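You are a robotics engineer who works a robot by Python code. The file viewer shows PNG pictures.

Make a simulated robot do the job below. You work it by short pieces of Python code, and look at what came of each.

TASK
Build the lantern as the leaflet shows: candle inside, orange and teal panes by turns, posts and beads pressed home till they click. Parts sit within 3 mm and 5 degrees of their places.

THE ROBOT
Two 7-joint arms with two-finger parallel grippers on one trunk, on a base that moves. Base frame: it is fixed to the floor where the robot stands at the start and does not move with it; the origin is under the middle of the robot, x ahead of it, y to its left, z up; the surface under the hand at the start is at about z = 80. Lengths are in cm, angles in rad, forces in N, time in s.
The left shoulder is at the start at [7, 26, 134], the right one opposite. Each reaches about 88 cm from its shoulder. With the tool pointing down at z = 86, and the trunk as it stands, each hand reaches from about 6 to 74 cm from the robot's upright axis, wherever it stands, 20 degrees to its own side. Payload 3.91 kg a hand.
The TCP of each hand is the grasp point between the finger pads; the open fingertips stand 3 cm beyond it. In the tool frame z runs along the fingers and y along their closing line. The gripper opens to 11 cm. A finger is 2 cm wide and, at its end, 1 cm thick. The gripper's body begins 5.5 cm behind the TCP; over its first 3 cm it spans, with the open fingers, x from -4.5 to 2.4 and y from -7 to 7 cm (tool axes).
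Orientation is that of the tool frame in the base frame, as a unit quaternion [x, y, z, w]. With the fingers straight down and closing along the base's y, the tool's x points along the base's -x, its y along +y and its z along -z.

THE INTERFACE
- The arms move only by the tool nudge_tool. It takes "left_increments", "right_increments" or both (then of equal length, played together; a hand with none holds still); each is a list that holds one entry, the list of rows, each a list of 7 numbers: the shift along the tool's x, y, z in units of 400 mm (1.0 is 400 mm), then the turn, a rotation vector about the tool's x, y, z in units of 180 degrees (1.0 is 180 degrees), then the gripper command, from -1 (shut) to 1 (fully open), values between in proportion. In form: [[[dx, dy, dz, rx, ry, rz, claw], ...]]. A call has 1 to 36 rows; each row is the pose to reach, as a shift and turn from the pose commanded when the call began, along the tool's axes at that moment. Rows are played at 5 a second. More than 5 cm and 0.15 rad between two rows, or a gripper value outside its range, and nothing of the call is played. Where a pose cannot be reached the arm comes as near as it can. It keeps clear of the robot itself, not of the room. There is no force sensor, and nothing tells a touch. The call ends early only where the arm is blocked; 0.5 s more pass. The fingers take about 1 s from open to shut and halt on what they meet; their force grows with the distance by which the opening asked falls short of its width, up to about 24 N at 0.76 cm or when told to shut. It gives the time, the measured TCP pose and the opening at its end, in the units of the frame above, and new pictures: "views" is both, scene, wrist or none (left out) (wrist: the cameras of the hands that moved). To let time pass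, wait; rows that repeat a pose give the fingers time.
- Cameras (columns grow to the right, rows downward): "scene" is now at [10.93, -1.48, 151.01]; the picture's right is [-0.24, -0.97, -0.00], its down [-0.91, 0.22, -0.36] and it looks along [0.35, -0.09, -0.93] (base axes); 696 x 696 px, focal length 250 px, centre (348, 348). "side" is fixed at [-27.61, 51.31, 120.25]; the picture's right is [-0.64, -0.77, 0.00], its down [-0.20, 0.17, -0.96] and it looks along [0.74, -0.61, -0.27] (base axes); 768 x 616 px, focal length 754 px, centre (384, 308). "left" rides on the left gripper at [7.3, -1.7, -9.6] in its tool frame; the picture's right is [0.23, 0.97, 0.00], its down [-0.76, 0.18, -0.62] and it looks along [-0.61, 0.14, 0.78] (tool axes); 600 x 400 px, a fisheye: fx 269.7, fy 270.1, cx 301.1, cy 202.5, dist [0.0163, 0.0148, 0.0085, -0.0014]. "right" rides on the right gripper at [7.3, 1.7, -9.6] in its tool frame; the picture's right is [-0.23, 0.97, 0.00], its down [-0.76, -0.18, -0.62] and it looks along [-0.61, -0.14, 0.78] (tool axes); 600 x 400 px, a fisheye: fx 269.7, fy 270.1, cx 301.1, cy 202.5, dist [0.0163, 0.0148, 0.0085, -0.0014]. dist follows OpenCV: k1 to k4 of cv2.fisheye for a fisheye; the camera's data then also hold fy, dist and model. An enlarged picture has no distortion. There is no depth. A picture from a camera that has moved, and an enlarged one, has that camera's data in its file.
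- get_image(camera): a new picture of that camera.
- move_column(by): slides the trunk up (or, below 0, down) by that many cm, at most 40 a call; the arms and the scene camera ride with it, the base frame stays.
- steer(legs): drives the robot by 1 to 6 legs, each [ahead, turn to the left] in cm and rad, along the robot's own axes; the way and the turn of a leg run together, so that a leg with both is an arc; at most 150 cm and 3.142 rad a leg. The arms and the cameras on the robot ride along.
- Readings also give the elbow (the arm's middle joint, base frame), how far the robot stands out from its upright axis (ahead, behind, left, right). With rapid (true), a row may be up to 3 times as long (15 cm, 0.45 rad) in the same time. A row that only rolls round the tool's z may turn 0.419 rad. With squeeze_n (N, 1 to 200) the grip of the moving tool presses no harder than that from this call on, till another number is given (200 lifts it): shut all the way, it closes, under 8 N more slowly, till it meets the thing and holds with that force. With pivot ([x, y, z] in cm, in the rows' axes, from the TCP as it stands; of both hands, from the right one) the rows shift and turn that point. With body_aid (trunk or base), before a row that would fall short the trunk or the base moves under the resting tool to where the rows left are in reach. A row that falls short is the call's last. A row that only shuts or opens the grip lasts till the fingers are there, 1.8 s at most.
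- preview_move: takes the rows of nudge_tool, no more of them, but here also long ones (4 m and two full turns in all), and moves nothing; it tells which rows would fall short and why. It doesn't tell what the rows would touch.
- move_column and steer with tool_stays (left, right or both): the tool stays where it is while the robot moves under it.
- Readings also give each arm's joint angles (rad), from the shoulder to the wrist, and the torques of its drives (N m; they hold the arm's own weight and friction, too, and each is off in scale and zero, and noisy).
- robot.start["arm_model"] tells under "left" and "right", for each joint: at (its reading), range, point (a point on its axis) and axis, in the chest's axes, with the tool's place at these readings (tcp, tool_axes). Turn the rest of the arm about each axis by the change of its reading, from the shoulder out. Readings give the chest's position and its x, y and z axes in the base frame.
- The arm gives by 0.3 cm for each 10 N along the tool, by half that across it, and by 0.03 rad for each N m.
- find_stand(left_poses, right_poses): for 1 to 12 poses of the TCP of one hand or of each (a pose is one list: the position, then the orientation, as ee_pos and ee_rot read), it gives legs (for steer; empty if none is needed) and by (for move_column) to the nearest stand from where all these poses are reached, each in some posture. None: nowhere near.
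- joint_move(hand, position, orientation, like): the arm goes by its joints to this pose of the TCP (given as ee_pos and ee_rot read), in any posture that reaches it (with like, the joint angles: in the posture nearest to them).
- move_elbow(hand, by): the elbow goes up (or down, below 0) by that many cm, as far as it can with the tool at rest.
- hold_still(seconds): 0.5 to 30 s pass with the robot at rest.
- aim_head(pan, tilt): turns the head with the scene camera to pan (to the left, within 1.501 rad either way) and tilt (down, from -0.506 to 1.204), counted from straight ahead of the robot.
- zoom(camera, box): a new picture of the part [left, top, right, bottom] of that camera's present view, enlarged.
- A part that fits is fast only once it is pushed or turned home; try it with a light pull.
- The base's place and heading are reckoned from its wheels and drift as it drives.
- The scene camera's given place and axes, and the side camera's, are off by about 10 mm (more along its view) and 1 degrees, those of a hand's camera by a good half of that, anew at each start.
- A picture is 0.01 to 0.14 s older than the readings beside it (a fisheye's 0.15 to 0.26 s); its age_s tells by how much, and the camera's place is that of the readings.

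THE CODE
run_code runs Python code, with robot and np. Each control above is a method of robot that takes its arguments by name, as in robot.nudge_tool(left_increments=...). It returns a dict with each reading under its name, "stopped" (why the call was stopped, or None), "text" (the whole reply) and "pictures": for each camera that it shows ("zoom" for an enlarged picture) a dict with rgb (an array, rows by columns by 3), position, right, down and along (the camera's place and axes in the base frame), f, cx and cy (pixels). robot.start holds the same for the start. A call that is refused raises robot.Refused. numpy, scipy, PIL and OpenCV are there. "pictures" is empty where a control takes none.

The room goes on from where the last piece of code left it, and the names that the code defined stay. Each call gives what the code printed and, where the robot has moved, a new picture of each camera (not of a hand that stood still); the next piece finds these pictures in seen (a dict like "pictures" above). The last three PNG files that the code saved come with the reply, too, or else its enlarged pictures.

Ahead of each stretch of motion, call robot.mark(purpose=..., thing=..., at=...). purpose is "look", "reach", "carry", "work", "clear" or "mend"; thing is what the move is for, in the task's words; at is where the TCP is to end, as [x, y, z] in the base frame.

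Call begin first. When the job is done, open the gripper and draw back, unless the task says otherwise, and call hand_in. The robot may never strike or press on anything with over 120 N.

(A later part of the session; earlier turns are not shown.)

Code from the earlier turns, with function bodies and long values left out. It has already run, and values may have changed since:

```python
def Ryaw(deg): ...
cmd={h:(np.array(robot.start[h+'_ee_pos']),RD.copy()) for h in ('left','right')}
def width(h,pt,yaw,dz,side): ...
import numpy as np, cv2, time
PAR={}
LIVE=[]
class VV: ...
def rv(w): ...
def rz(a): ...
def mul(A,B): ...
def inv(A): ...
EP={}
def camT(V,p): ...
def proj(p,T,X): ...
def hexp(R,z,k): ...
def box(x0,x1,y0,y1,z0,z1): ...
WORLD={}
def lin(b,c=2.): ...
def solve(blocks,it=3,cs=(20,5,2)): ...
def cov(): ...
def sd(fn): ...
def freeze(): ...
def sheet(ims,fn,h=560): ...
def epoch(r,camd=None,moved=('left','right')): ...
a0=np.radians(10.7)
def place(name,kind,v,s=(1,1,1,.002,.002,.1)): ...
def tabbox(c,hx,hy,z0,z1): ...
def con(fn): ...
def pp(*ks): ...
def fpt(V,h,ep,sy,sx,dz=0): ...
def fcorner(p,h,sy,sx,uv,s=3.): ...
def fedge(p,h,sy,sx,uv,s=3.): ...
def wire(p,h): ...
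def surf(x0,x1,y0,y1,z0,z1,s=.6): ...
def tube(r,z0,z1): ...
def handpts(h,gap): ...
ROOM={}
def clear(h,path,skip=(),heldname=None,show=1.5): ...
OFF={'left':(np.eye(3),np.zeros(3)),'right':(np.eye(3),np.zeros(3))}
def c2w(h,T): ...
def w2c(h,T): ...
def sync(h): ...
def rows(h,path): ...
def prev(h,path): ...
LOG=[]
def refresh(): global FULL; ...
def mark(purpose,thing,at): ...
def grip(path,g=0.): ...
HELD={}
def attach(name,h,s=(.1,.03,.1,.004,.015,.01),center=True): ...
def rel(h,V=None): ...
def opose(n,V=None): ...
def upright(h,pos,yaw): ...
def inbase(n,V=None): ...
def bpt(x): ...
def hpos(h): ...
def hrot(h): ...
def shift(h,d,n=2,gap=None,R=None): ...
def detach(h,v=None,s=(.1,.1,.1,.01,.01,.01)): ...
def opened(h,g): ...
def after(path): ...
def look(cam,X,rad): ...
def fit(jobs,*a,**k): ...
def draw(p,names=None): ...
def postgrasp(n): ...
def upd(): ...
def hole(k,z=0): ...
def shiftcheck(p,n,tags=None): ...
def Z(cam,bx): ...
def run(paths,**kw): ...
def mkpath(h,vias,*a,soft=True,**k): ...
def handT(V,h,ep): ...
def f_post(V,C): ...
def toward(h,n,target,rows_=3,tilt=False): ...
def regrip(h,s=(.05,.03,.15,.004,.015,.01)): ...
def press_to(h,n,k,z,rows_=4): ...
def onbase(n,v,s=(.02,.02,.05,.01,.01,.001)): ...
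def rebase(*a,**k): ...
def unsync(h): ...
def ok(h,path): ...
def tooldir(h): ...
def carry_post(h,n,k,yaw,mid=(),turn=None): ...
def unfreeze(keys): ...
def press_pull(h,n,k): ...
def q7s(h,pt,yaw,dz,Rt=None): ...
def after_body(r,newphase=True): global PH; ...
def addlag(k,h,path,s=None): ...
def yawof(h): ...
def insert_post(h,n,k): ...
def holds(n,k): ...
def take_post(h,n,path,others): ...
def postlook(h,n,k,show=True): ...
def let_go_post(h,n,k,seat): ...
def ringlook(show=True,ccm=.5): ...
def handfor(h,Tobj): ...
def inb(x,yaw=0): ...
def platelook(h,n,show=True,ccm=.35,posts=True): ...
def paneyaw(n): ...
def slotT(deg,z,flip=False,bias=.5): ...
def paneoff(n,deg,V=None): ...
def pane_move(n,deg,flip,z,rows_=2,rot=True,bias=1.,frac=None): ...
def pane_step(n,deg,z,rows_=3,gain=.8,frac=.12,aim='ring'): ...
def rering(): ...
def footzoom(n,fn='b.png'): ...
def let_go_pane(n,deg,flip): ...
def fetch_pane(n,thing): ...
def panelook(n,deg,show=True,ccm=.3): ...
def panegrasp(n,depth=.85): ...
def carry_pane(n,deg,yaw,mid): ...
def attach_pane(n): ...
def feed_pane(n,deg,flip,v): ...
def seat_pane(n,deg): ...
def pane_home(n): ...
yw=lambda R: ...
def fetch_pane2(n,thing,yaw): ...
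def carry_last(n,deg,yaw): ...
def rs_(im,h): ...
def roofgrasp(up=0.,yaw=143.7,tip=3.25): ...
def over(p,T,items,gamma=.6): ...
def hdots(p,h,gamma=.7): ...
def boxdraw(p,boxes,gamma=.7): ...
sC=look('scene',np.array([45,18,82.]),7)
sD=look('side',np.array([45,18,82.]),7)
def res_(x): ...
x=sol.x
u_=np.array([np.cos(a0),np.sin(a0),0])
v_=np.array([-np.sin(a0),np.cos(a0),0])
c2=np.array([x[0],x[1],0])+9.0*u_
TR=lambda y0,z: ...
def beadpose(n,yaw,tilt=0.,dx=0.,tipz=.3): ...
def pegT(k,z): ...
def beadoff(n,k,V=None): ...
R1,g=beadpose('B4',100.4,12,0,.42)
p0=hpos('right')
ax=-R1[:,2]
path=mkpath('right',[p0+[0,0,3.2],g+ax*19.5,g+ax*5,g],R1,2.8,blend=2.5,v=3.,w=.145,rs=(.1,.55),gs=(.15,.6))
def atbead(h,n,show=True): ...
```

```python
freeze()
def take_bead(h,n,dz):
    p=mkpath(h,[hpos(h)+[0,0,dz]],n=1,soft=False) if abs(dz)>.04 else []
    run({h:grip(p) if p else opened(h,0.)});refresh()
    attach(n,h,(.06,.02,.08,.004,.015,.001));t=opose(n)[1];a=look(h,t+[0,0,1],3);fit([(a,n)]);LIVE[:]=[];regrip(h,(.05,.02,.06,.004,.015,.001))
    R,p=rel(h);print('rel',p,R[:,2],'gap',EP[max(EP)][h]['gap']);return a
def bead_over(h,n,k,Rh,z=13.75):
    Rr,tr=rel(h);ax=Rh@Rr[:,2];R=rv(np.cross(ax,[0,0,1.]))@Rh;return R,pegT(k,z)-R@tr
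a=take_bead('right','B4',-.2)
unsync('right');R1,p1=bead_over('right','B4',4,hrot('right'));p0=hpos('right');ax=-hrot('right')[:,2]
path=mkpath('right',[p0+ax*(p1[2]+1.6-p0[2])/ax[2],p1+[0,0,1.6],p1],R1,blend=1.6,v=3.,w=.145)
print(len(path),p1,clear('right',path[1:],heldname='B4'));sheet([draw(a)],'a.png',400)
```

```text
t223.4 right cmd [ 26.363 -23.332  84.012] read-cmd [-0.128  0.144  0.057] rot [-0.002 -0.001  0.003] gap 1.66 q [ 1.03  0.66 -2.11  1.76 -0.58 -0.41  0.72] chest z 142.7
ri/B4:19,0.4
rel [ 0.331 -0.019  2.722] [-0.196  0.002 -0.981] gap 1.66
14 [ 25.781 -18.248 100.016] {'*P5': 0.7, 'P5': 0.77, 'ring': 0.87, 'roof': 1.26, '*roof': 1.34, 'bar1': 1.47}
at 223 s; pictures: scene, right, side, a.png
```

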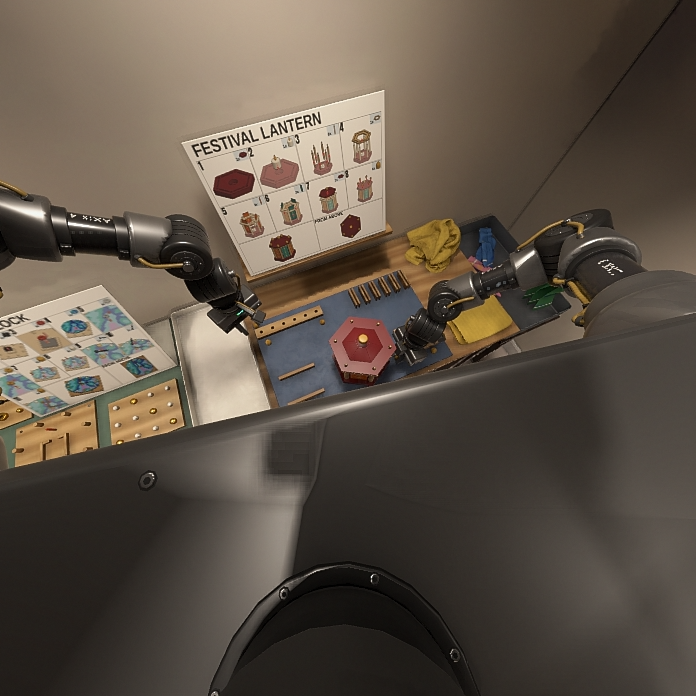

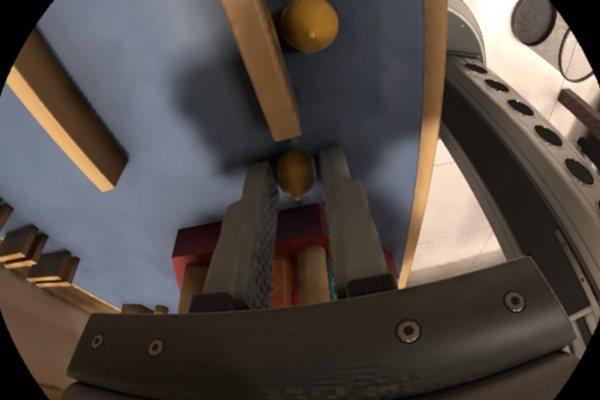

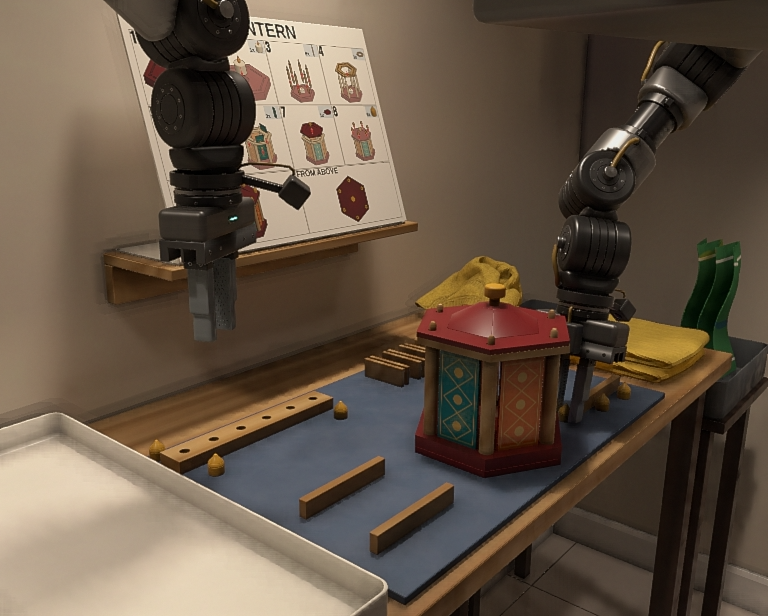

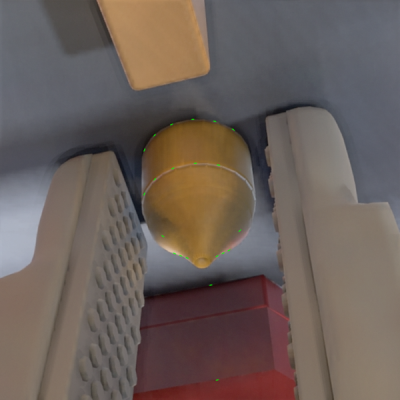

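```python
def reroof():
    v=PAR[WORLD['roof'].key].copy();v[2]=12.405;v[3:5]=0;onbase('roof',v,(.03,.03,.01,.001,.001,.004))
def beadlook(h,n,k,show=True,ccm=.3):
    refresh();t=opose(n)[1];rc=opose('roof')[1];pk=hole(k,12.4)
    a=look(h,t+[0,0,.6],2.6);b=look(h,.5*(rc+pk),10);c=look('side',t+[0,0,.6],3.5);c2=look('side',rc,10);d=look('side',bpt([0,0,0]),10.5);s1=look('scene',rc,11)
    fit([(a,n),(b,'roof'),(c,n),(c2,'roof'),(d,'base'),(s1,'roof'),(s1,n)],ccm=ccm);sync(h);v,e=sd(lambda V:beadoff(n,k,V))
    print('bead on roof',v,'sd',e,'roof',inbase('roof')[:3],'base',PAR[WORLD['base'].key],'OFF',OFF[h][1],'rel',rel(h)[1] if h in HELD else '')
    if show: sheet([draw(a),draw(c),draw(s1)],'a.png',480)
    return v
ok('right',path);mark('carry','bead',p1-[0,0,1.35]);run({'right':path});reroof();regrip('right',(.08,.02,.08,.004,.02,.001))
v=beadlook('right','B4',4,ccm=.4)
```

```text
t226.3 right cmd [ 25.822 -18.252 100.003] read-cmd [-0.099  0.158 -0.096] rot [0.002 0.    0.003] gap 1.66 q [ 1.36  0.59 -2.06  2.23 -0.95 -0.45  1.29] chest z 142.85
ri/B4:17,1.0 ri/roof:75,0.7 si/B4:17,1.0 si/roof:103,0.2 si/base:65,0.3 sc/roof:102,0.5 sc/B4:13,0.4
bead on roof [-0.126  0.173  1.417  0.001  0.011] sd [0.01  0.014 0.01  0.004 0.007] roof [ 0.028  0.058 12.403] base [ 28.322 -10.908  83.536   0.     -0.001   0.181] OFF [-0.147  0.158  0.016] rel [0.3   0.003 2.661]
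at 226 s; pictures: scene, right, side, a.png
```

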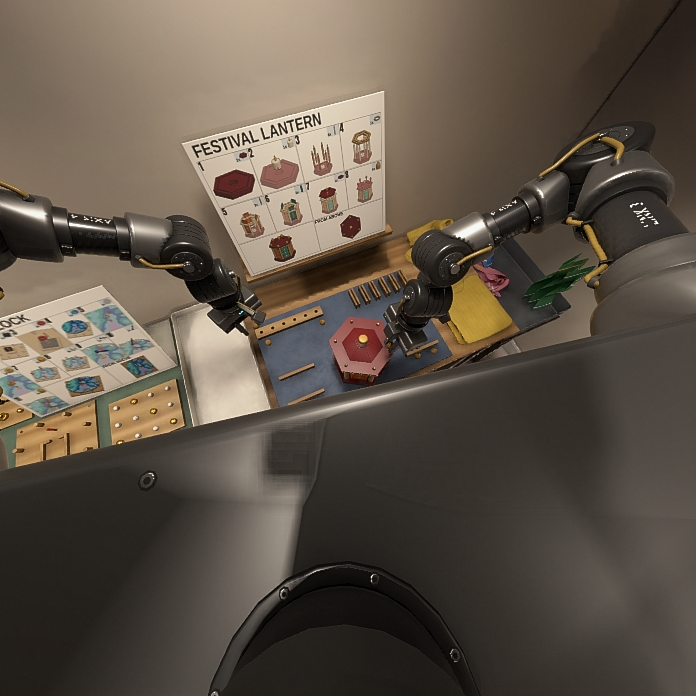

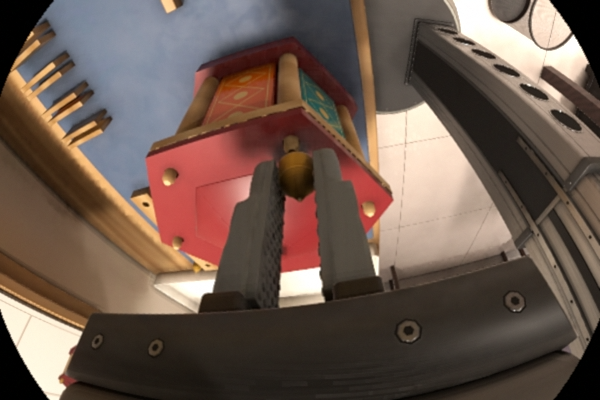

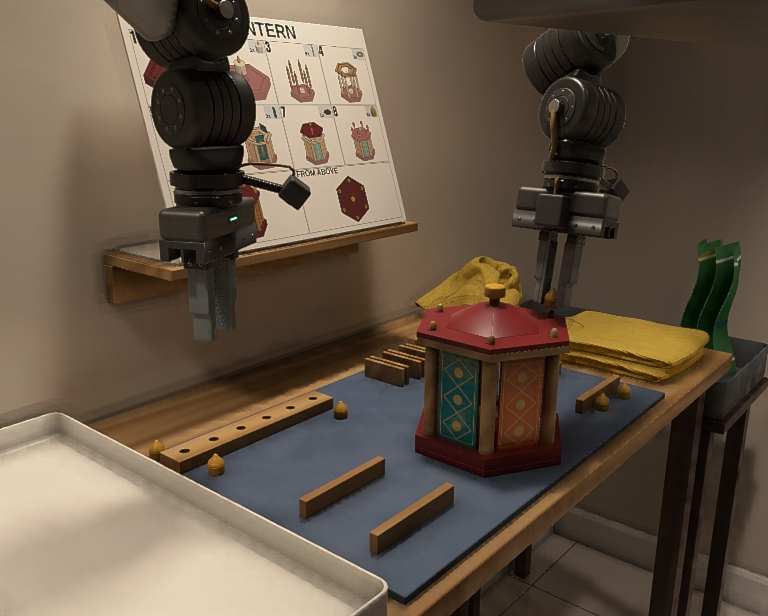

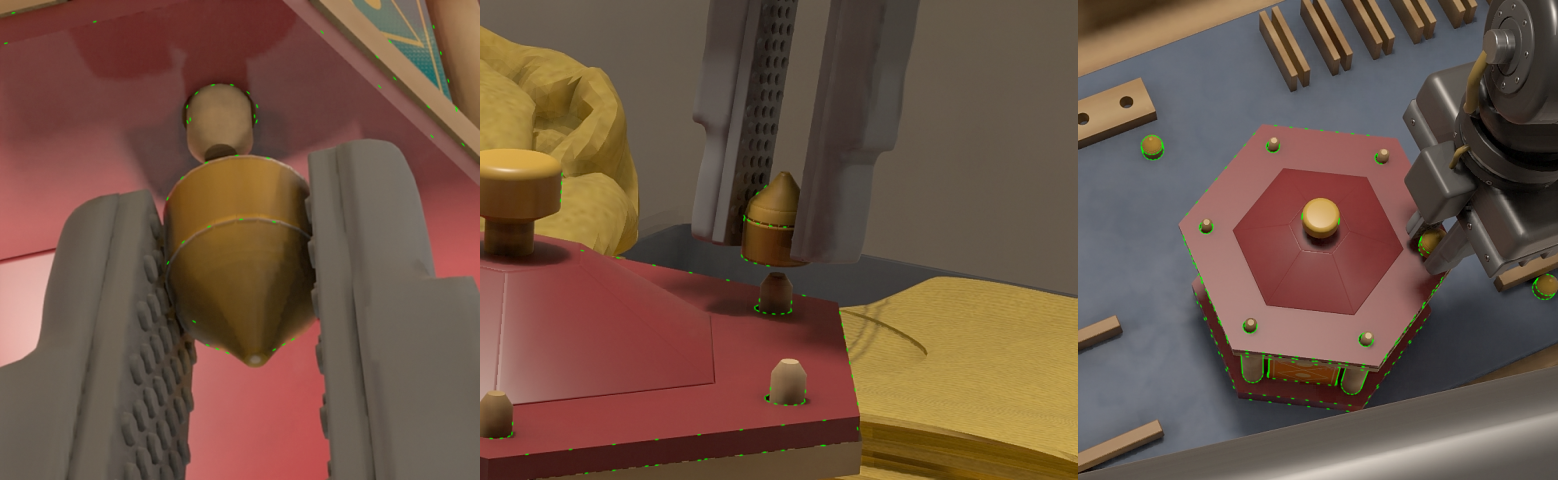

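```python
def beaderr(n,k):
    v=beadoff(n,k);return np.r_[v[:2]+.5*inbase('roof')[:2],v[2]]
def bead_step(h,n,k,z,gain=.6,rows_=2,frac=0):
    e=beaderr(n,k);d=opose('base')[0]@np.r_[-gain*e[:2],z-e[2]];print('move',d);p0=hpos(h)
    if frac: return mkpath(h,[p0+[d[0],d[1],frac*d[2]],p0+d],n=rows_,blend=.1)
    return mkpath(h,[p0+d],n=rows_)
freeze();run({'right':bead_step('right','B4',4,1.08,gain=.75)})
v=beadlook('right','B4',4);print(beaderr('B4',4))
```

```text
move [ 0.11  -0.134 -0.337]
t227.3 right cmd [ 25.932 -18.386  99.666] read-cmd [ 0.026  0.176 -0.014] rot [ 0.002 -0.     0.004] gap 1.66 q [ 1.35  0.6  -2.06  2.22 -0.95 -0.45  1.27] chest z 142.85
ri/B4:17,0.6 ri/roof:73,0.6 si/B4:11,0.8 si/roof:99,0.3 si/base:64,0.3 sc/roof:100,0.5 sc/B4:13,0.5
bead on roof [ 0.03   0.115  1.02  -0.003  0.016] sd [0.01  0.013 0.009 0.003 0.005] roof [ 0.029  0.053 12.403] base [ 28.323 -10.909  83.535   0.     -0.001   0.181] OFF [-0.097  0.259 -0.038] rel [0.3   0.002 2.667]
[0.045 0.142 1.02 ]
at 227 s; pictures: scene, right, side, a.png
```

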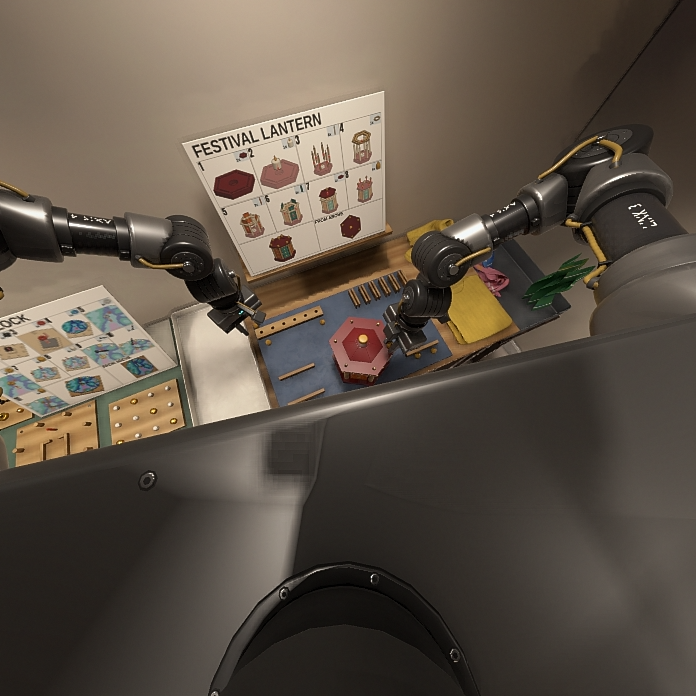

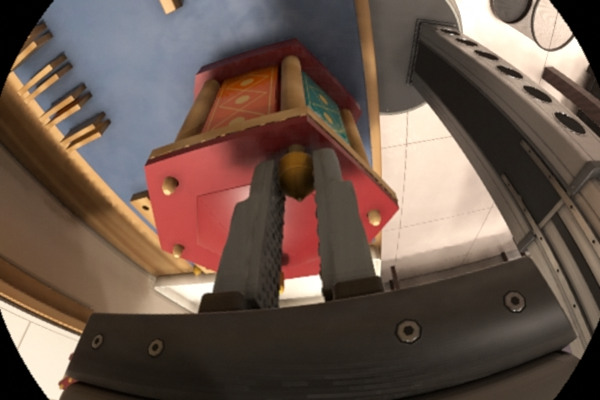

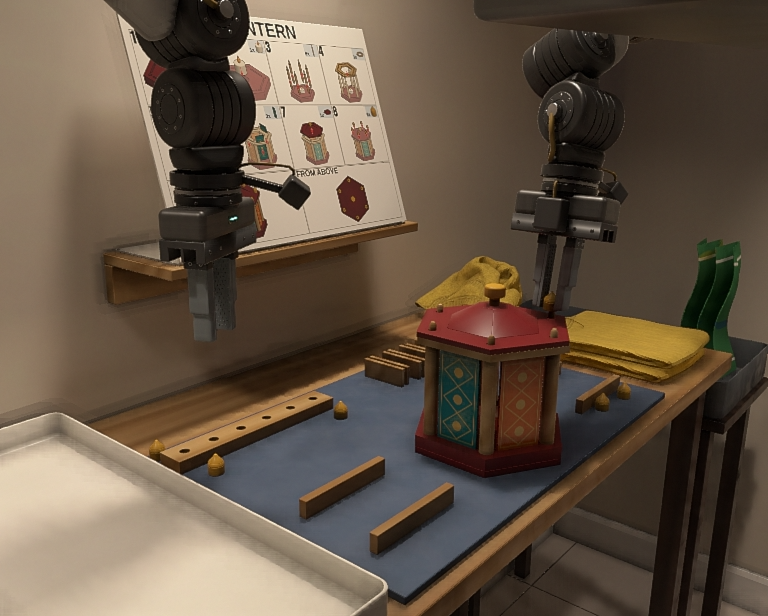

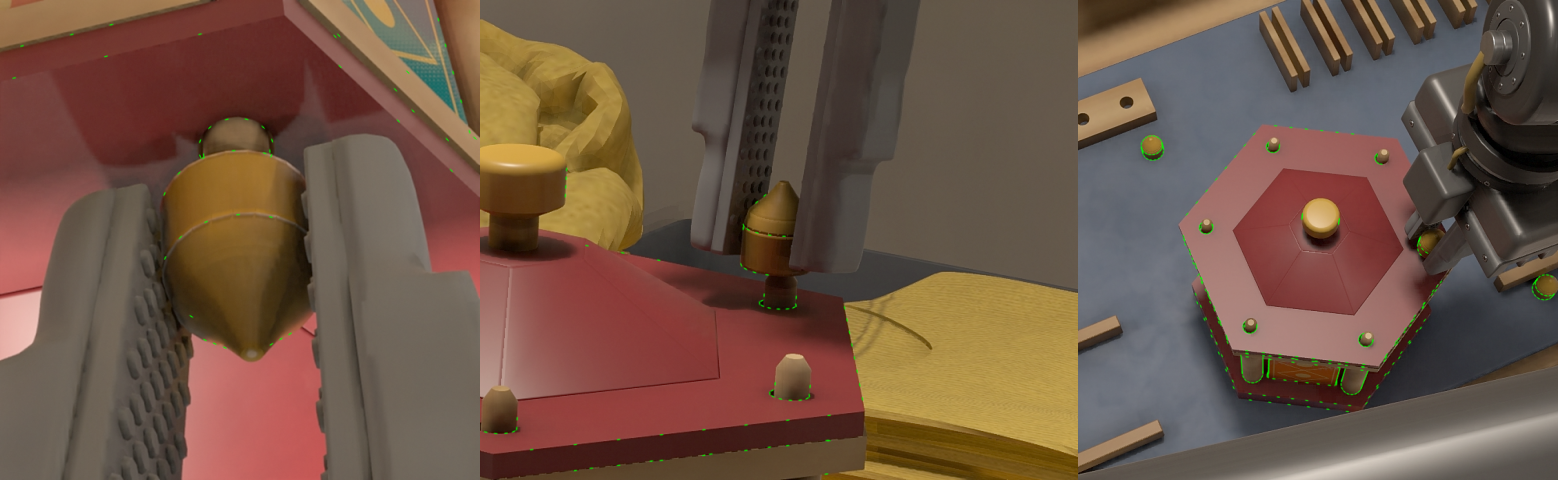

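```python
freeze();run({'right':bead_step('right','B4',4,.3,gain=.8,rows_=3,frac=.15)});regrip('right',(.03,.02,.06,.004,.02,.001));reroof()
v=beadlook('right','B4',4);print(beaderr('B4',4))
```

```text
move [-0.014 -0.118 -0.72 ]
t228.2 right cmd [ 25.918 -18.504  98.945] read-cmd [ 0.017  0.13  -0.041] rot [0.003 0.    0.004] gap 1.66 q [ 1.34  0.6  -2.06  2.2  -0.93 -0.46  1.25] chest z 142.85
ri/B4:17,0.6 ri/roof:61,0.6 si/B4:15,0.8 si/roof:97,0.2 si/base:64,0.3 sc/roof:100,0.5 sc/B4:13,0.5
bead on roof [ 0.007 -0.1    0.327 -0.005  0.019] sd [0.01  0.013 0.01  0.004 0.007] roof [ 0.03   0.051 12.403] base [ 28.323 -10.909  83.535   0.     -0.001   0.181] OFF [-0.063  0.172 -0.018] rel [0.314 0.002 2.656]
[ 0.022 -0.075  0.327]
at 228 s; pictures: scene, right, side, a.png
```

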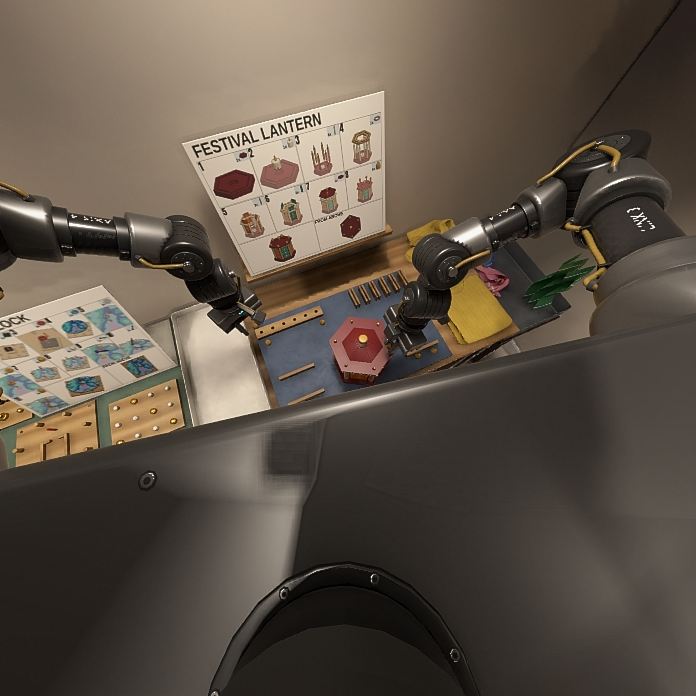

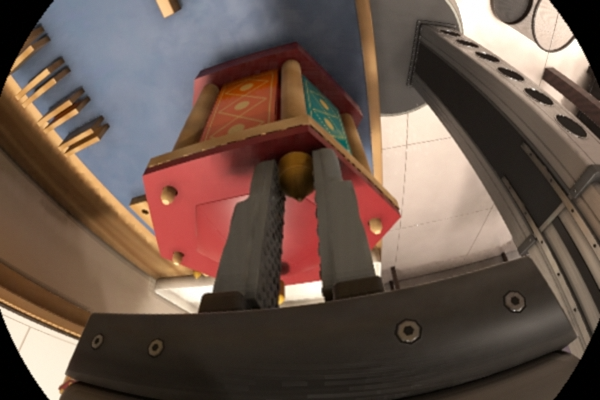

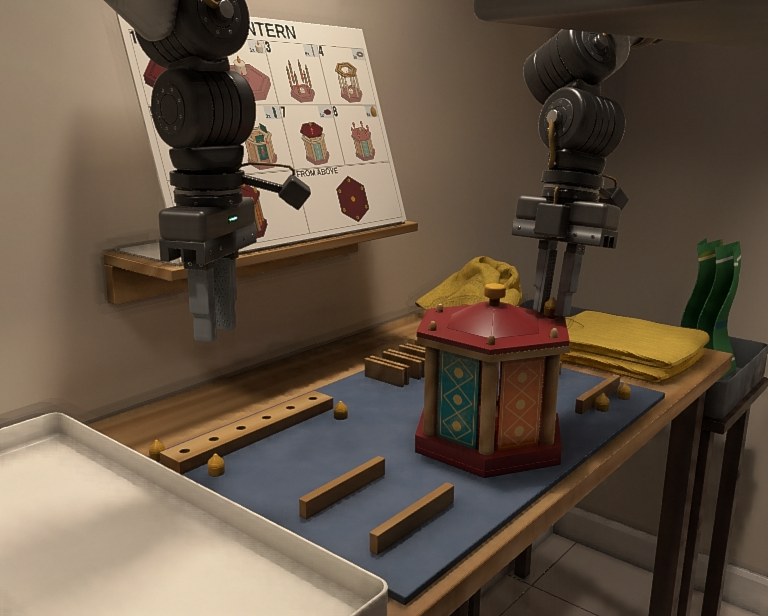

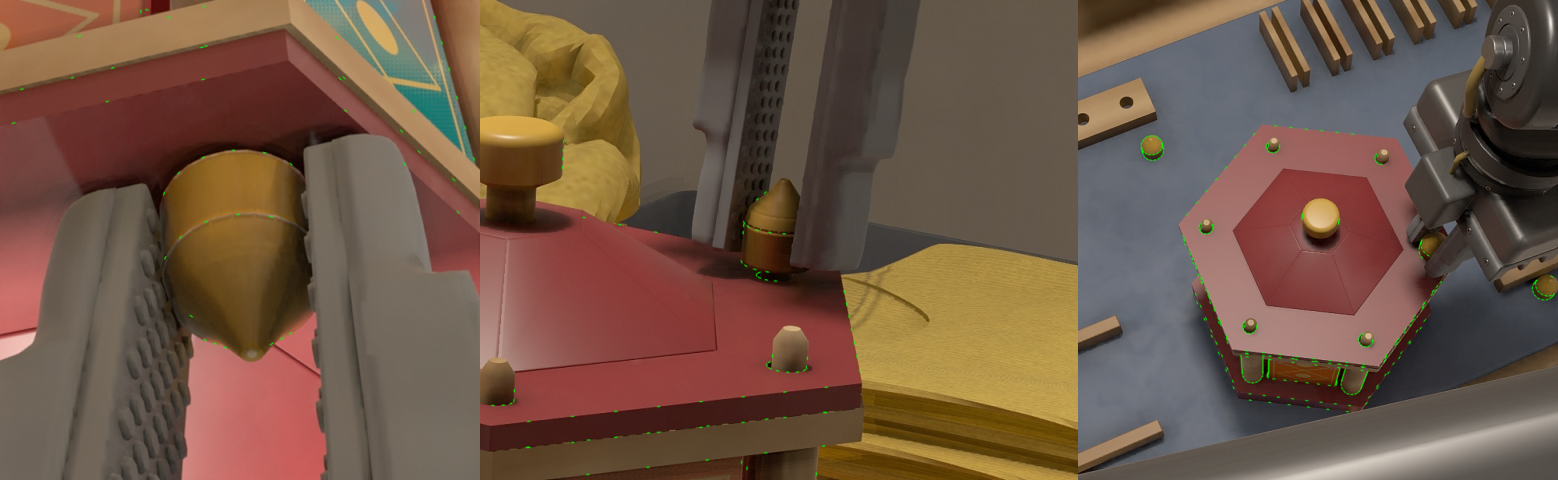

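```python
freeze();h='right';e=beaderr('B4',4);d=opose('base')[0]@np.r_[-.4*e[:2],-e[2]]
seat=hpos(h)+d;mark('work','bead',seat)
pa=mkpath(h,[seat-[0,0,.72]],n=2,soft=False);pa+=[pa[-1]]
run({h:pa});regrip(h,(.05,.03,.15,.006,.03,.001));reroof();off0=OFF[h]
v=beadlook(h,'B4',4);LIVE[:]=[];OFF[h]=off0
```

```text
t228.9 right cmd [ 25.904 -18.476  97.898] read-cmd [-0.057  0.071  0.702] rot [-0.    -0.005  0.003] gap 1.66 q [ 1.33  0.6  -2.06  2.19 -0.93 -0.47  1.24] chest z 142.88
ri/B4:18,0.5 ri/roof:59,0.5 si/B4:13,0.3 si/roof:91,0.2 si/base:64,0.4 sc/roof:100,0.6 sc/B4:12,0.6
bead on roof [-0.017 -0.058  0.049 -0.007  0.021] sd [0.012 0.014 0.01  0.005 0.007] roof [ 0.028  0.036 12.407] base [ 28.324 -10.909  83.535   0.     -0.001   0.181] OFF [-0.09   0.165  0.721] rel [ 0.298 -0.002  2.633]
at 229 s; pictures: scene, right, side, a.png
```

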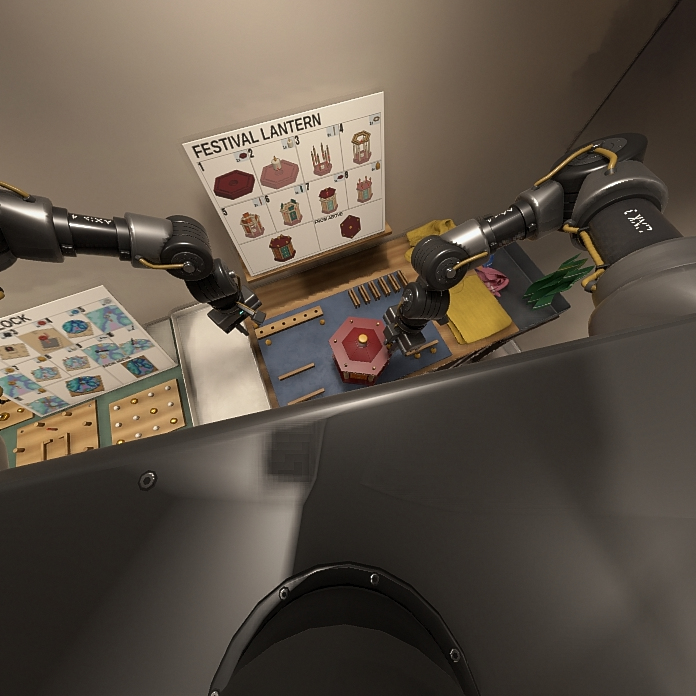

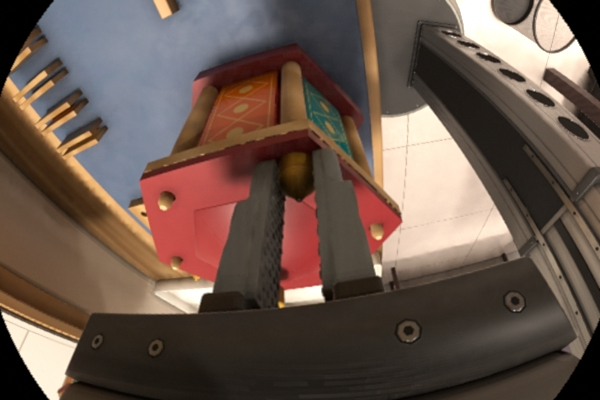

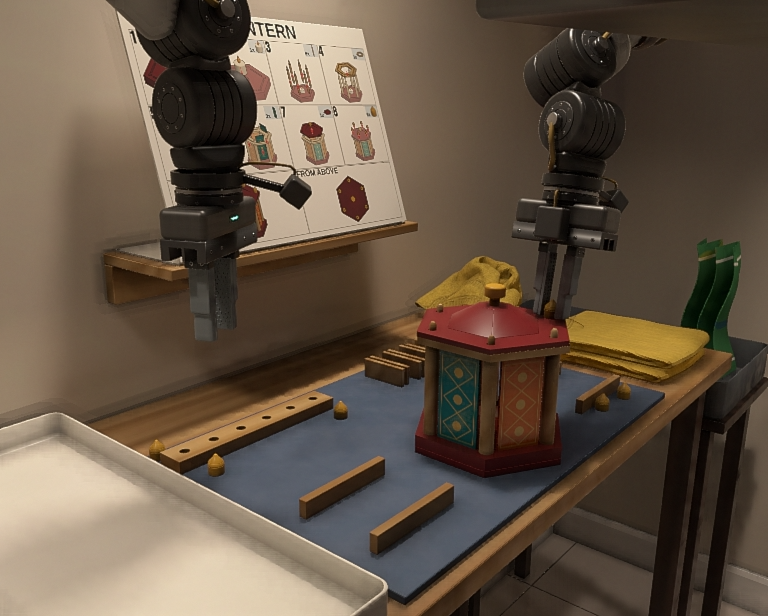

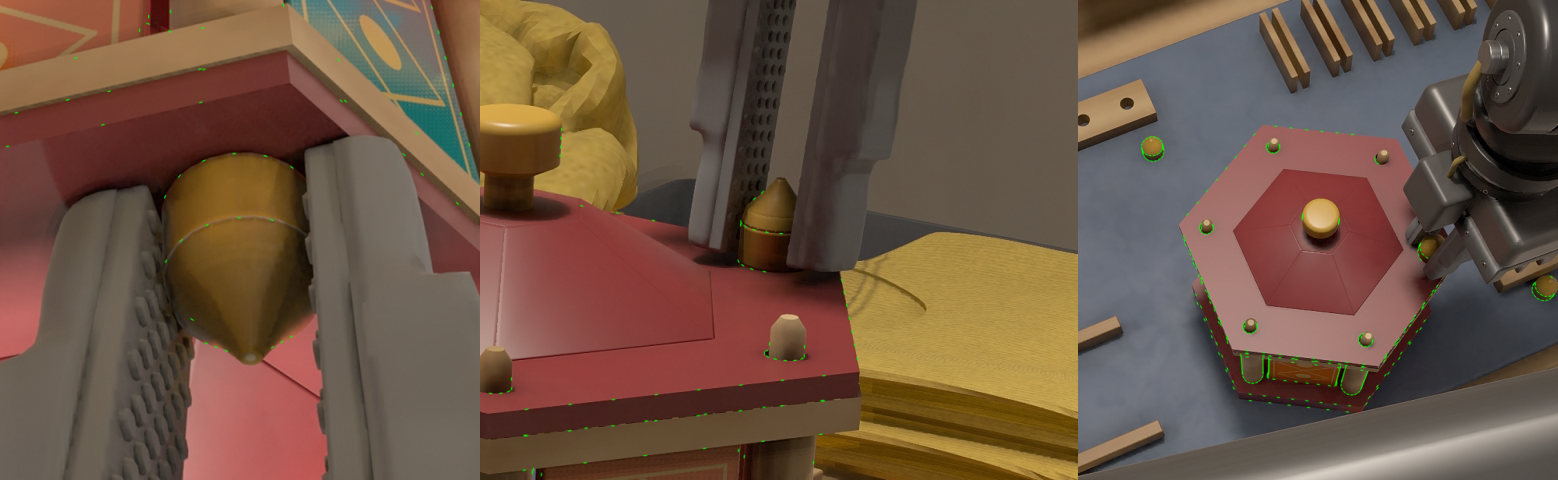

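```python
def pull_look(h,n,k):
    regrip(h,(.05,.03,.15,.006,.03,.001));rebase((.15,.15,.2,.02,.02,.015));onbase('roof',PAR[WORLD['roof'].key].copy(),(.04,.04,.03,.002,.002,.004));off0=OFF[h]
    beadlook(h,n,k,False,ccm=.4);LIVE[:]=[];v=beadlook(h,n,k);print('LIFT of that corner',round(hole(k)[2]-83.535,3),'bead out',round(v[2],3));LIVE[:]=[];OFF[h]=off0;return v
run({h:mkpath(h,[seat+[0,0,.40]],n=3)})
v=pull_look(h,'B4',4)
```

```text
t229.8 right cmd [ 25.904 -18.476  99.018] read-cmd [ 0.058  0.191 -0.102] rot [ 0.003 -0.001  0.005] gap 1.66 q [ 1.34  0.6  -2.06  2.2  -0.94 -0.46  1.25] chest z 142.82
ri/B4:17,0.4 ri/roof:62,0.6 si/B4:17,0.5 si/roof:98,0.2 si/base:65,0.2 sc/roof:99,0.5 sc/B4:11,0.4
bead on roof [ 0.025 -0.054  0.31  -0.006  0.013] sd [0.011 0.013 0.01  0.005 0.007] roof [ 0.027  0.046 12.412] base [ 28.325 -10.908  83.525   0.     -0.      0.18 ] OFF [-0.031  0.211 -0.175] rel [0.321 0.008 2.589]
ri/B4:17,0.3 ri/roof:61,0.6 si/B4:17,1.7 si/roof:97,0.3 si/base:65,0.1 sc/roof:99,0.5 sc/B4:10,0.3
bead on roof [ 0.016 -0.055  0.328 -0.009  0.005] sd [0.011 0.014 0.011 0.005 0.007] roof [ 0.027  0.046 12.411] base [ 28.32  -10.905  83.527   0.     -0.      0.181] OFF [-0.044  0.213 -0.161] rel [0.319 0.008 2.583]
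LIFT of that corner -0.011 bead out 0.328
at 230 s; pictures: scene, right, side, a.png
```

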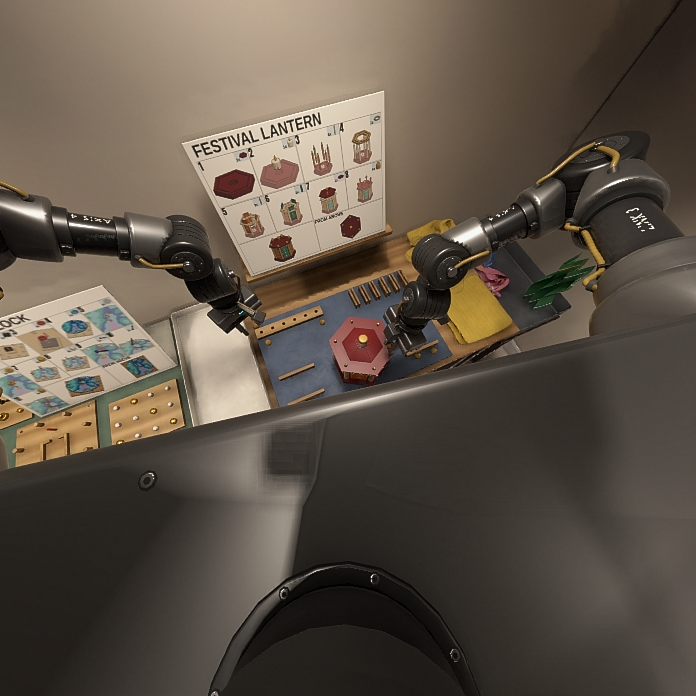

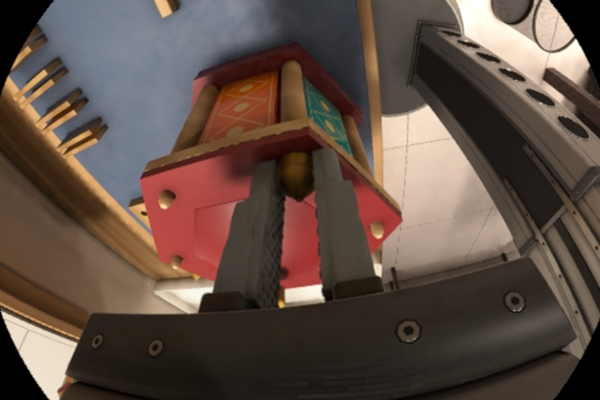

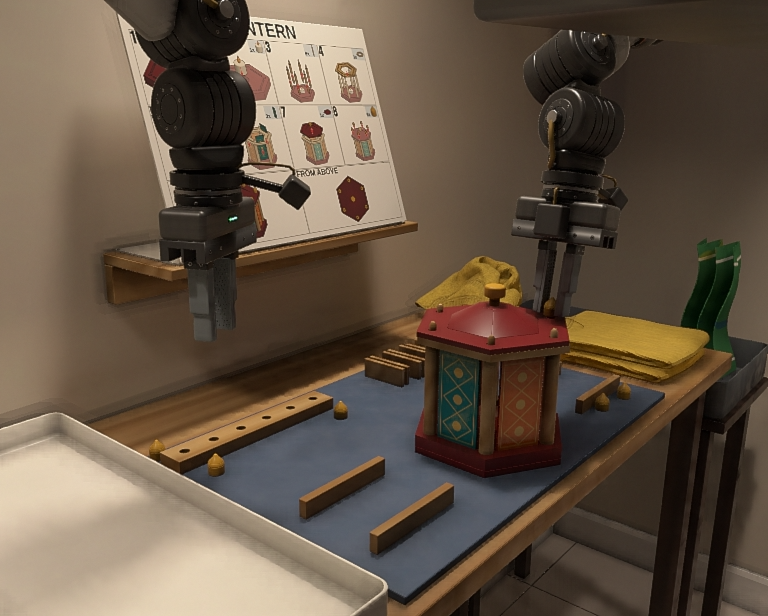

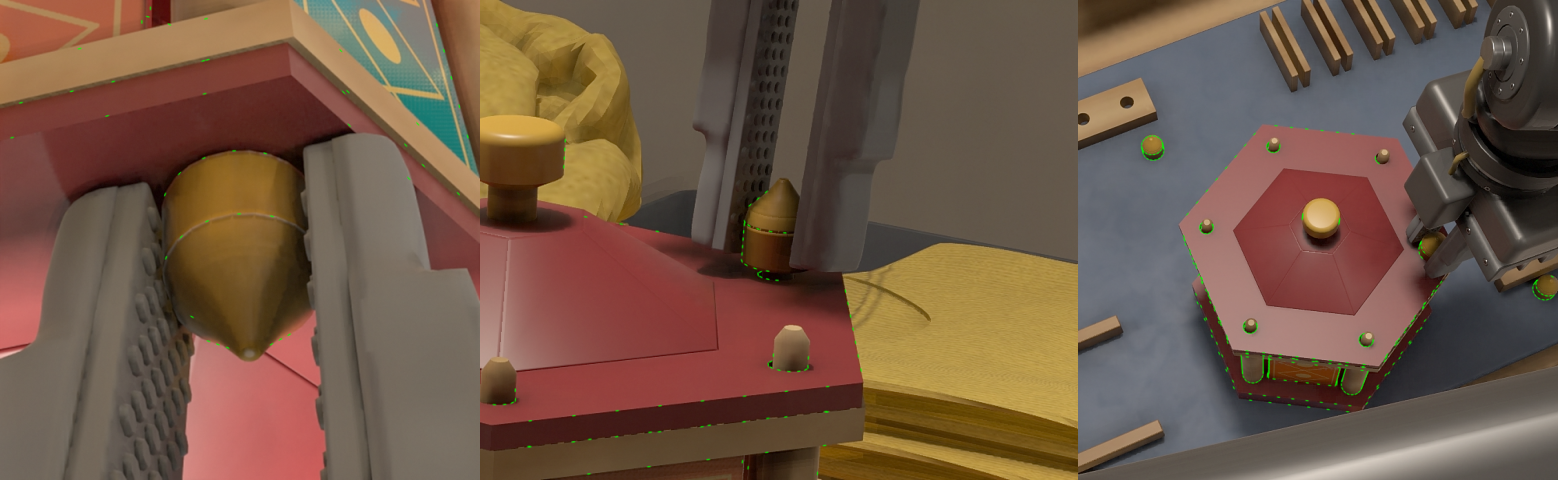

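```python
t=opose('B4')[1];c=look('side',t+[0,0,.6],2.0);a=look('right',t+[0,0,.6],2.6);s1=look('scene',t+[0,0,.6],3)
def over2(p,h,n,k):
    im=wire(p,h);V=VV();C=camT(V,p);an=np.arange(49)*np.pi/24
    R,t=opose(n)
    for Q,col in ((np.c_[.889*np.cos(an),.889*np.sin(an),0*an]@R.T+t,(0,255,255)),(np.c_[.396*np.cos(an),.396*np.sin(an),0*an]+hole(k,12.405),(255,255,255))):
        uv=proj(p,C,Q)-.5;cv2.polylines(im,[(uv*16).astype(np.int32)],False,col,1,cv2.LINE_AA,4)
    return im
V=VV()
for sg in(1,-1): print([np.round(fpt(V,'right',max(EP),sg,sx)[2]-t[2],3) for sx in(-1,1)])
sheet([over2(c,'right','B4',4),over2(a,'right','B4',4)],'a.png',616)
```

```text
[np.float64(0.319), np.float64(-0.067)]
[np.float64(0.317), np.float64(-0.07)]
at 230 s; pictures: a.png
```

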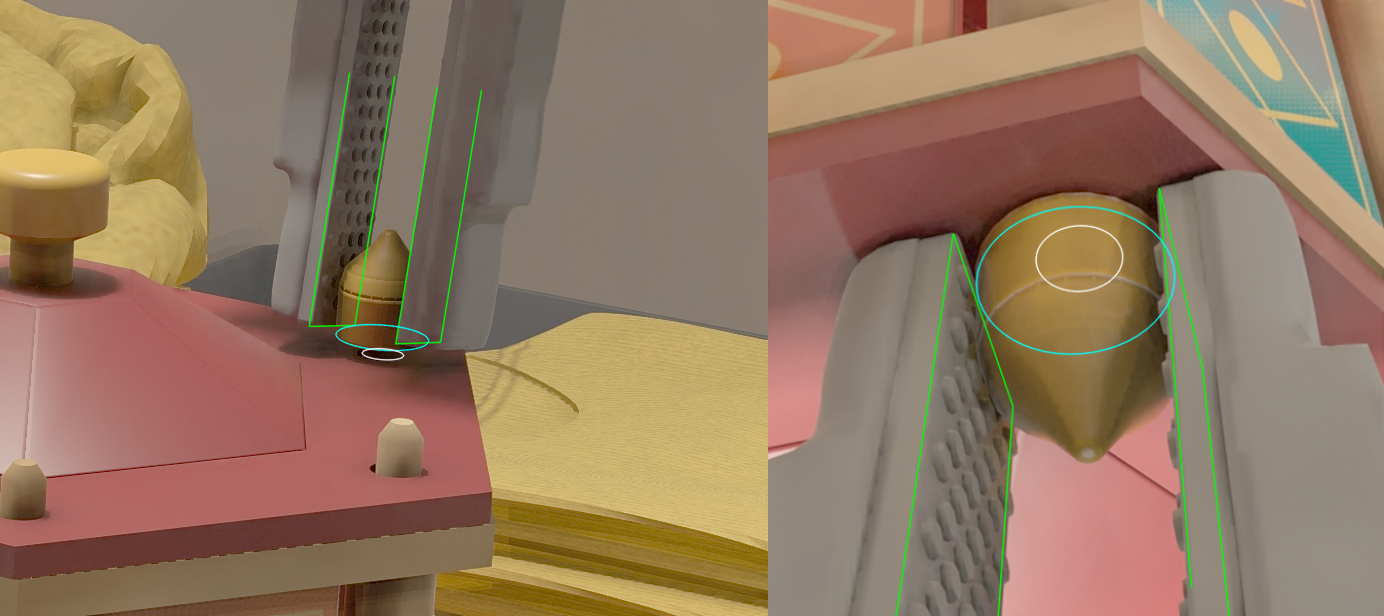

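```python
h='right';mark('mend','bead',hole(4,12.405)+[0,0,2.9])
pa=mkpath(h,[seat+[0,0,.1]],n=1,soft=False);pa+=[(pa[-1][0],pa[-1][1],2.5)]
g=pegT(4,12.405+.36+PAR['fing'][0]);unsync(h);OFF[h]=(OFF[h][0],np.array([-.06,.16,-.03]))
pb=mkpath(h,[g],Ryaw(100.4),None,n=3,start=pa[-1])
print([ (x[0],x[2]) for x in pa+pb])
run({h:pa+pb});HELD.pop(h);rebase((.1,.1,.01,.001,.001,.01));reroof()
onbase('B4',np.r_[hexp(7.6,12.45,4)+[.02,.0,0],0,0,0],(.08,.08,.15,.02,.02,.001))
v=beadlook(h,'B4',4)
V=VV();print('tips over bead bottom',[np.round(fpt(V,h,max(EP),sg,sx)[2]-opose('B4')[1][2],3) for sx in(-1,1) for sg in(1,-1)], mul(inv(handT(V,h,max(EP))),opose('B4'))[1])
```

```text
[(array([ 25.904, -18.476,  98.718]), np.float64(0.0)), (array([ 25.904, -18.476,  98.718]), 2.5), (array([ 25.889, -18.411,  98.746]), np.float64(2.5)), (array([ 25.853, -18.257,  98.812]), np.float64(2.5)), (array([ 25.839, -18.197,  98.838]), np.float64(2.5)), (array([ 25.838, -18.193,  98.84 ]), np.float64(2.5))]
t231.8 right cmd [ 25.838 -18.193  98.84 ] read-cmd [0.105 0.082 0.052] rot [0.003 0.001 0.002] gap 2.45 q [ 1.4   0.39 -2.13  2.2  -1.13 -0.49  1.57] chest z 142.84
ri/B4:32,0.7 ri/roof:45,0.5 si/B4:23,0.7 si/roof:97,0.2 si/base:64,0.2 sc/roof:90,0.5
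bead on roof [ 0.032 -0.067  0.157 -0.01   0.002] sd [0.012 0.014 0.009 0.007 0.009] roof [ 0.029  0.047 12.408] base [ 28.316 -10.898  83.532   0.     -0.      0.181] OFF [-0.019  0.093 -0.028] rel 
tips over bead bottom [np.float64(0.202), np.float64(0.201), np.float64(0.195), np.float64(0.194)] [-0.02  -0.007  2.719]
at 232 s; pictures: scene, right, side, a.png
```

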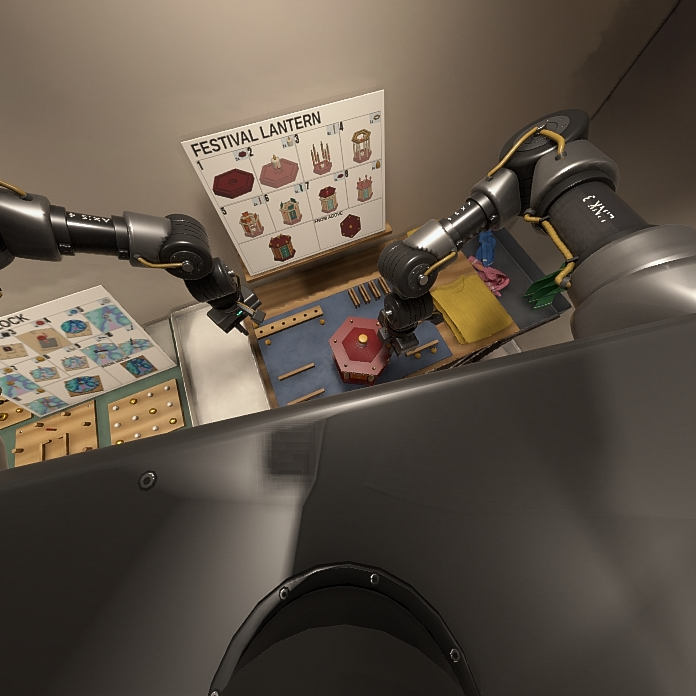

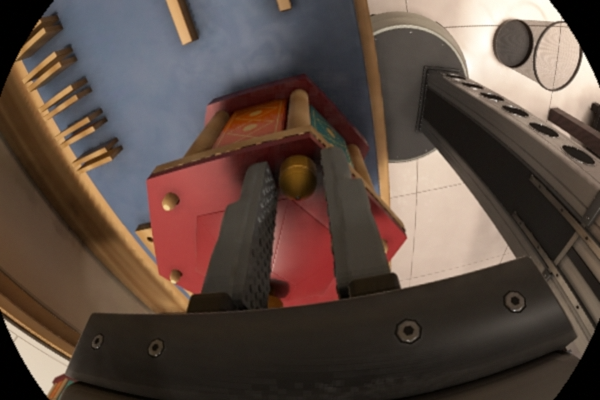

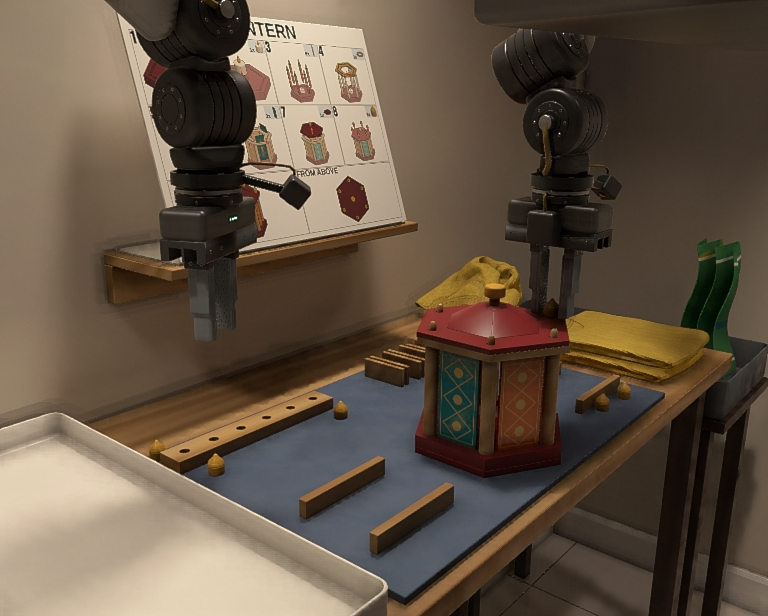

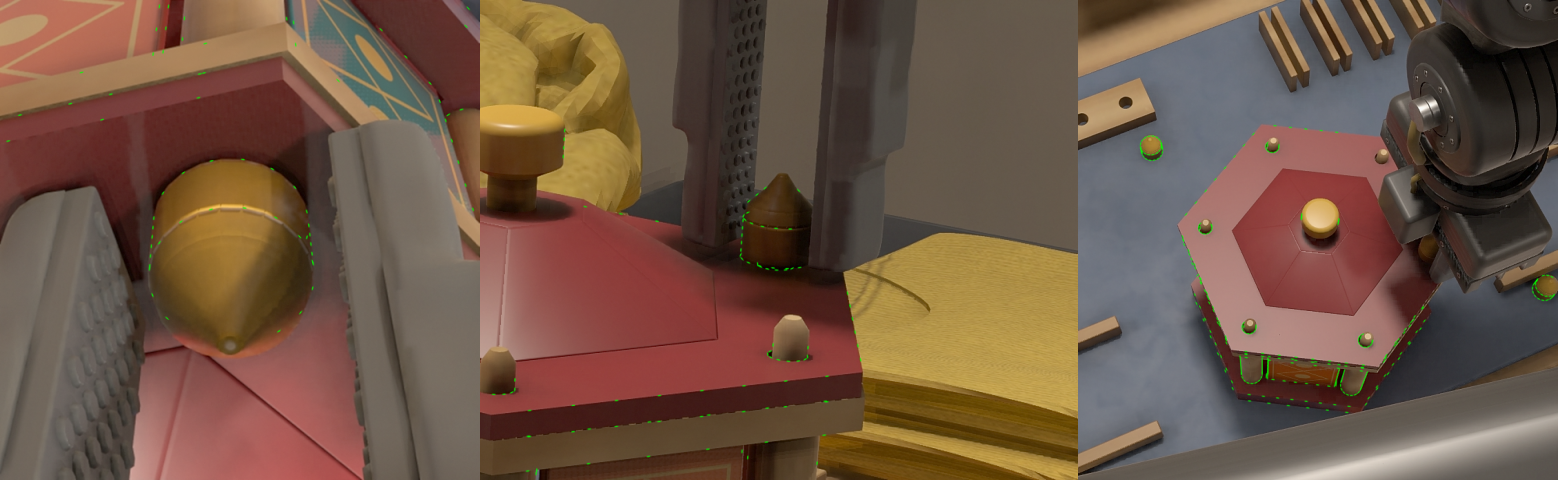

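```python
freeze()
pa=grip(mkpath(h,[hpos(h)+[0,0,.17]],n=1,soft=False))
pb=mkpath(h,[hpos(h)+[0,0,.17+.8]],None,None,n=2,start=pa[-1])
T4=opose('B4');run({h:pa+pb})
place('B4',WORLD['B4'].kind,np.r_[T4[1]+[0,0,.8],0,0,0],(.1,.1,.1,.01,.01,.001));attach('B4',h,(.06,.02,.1,.004,.02,.001));reroof()
v=beadlook(h,'B4',4);print(beaderr('B4',4))
V=VV();print('tips over bead bottom',[np.round(fpt(V,h,max(EP),sg,sx)[2]-opose('B4')[1][2],3) for sx in(-1,1) for sg in(1,-1)])
```

```text
t233.3 right cmd [ 25.838 -18.193  99.81 ] read-cmd [ 0.007  0.047 -0.022] rot [0.002 0.001 0.002] gap 1.67 q [ 1.42  0.39 -2.13  2.23 -1.14 -0.48  1.6 ] chest z 142.84
ri/B4:11,0.5 ri/roof:61,0.5 si/B4:18,0.7 si/roof:101,0.2 si/base:65,0.1 sc/roof:92,0.5
bead on roof [-0.042 -0.095  1.028  0.003 -0.005] sd [0.013 0.021 0.011 0.004 0.008] roof [ 0.032  0.042 12.406] base [ 28.321 -10.901  83.53    0.     -0.      0.181] OFF [-0.068  0.105 -0.026] rel [0.03  0.019 2.824]
[-0.026 -0.074  1.028]
tips over bead bottom [np.float64(0.304), np.float64(0.305), np.float64(0.302), np.float64(0.303)]
at 233 s; pictures: scene, right, side, a.png
```

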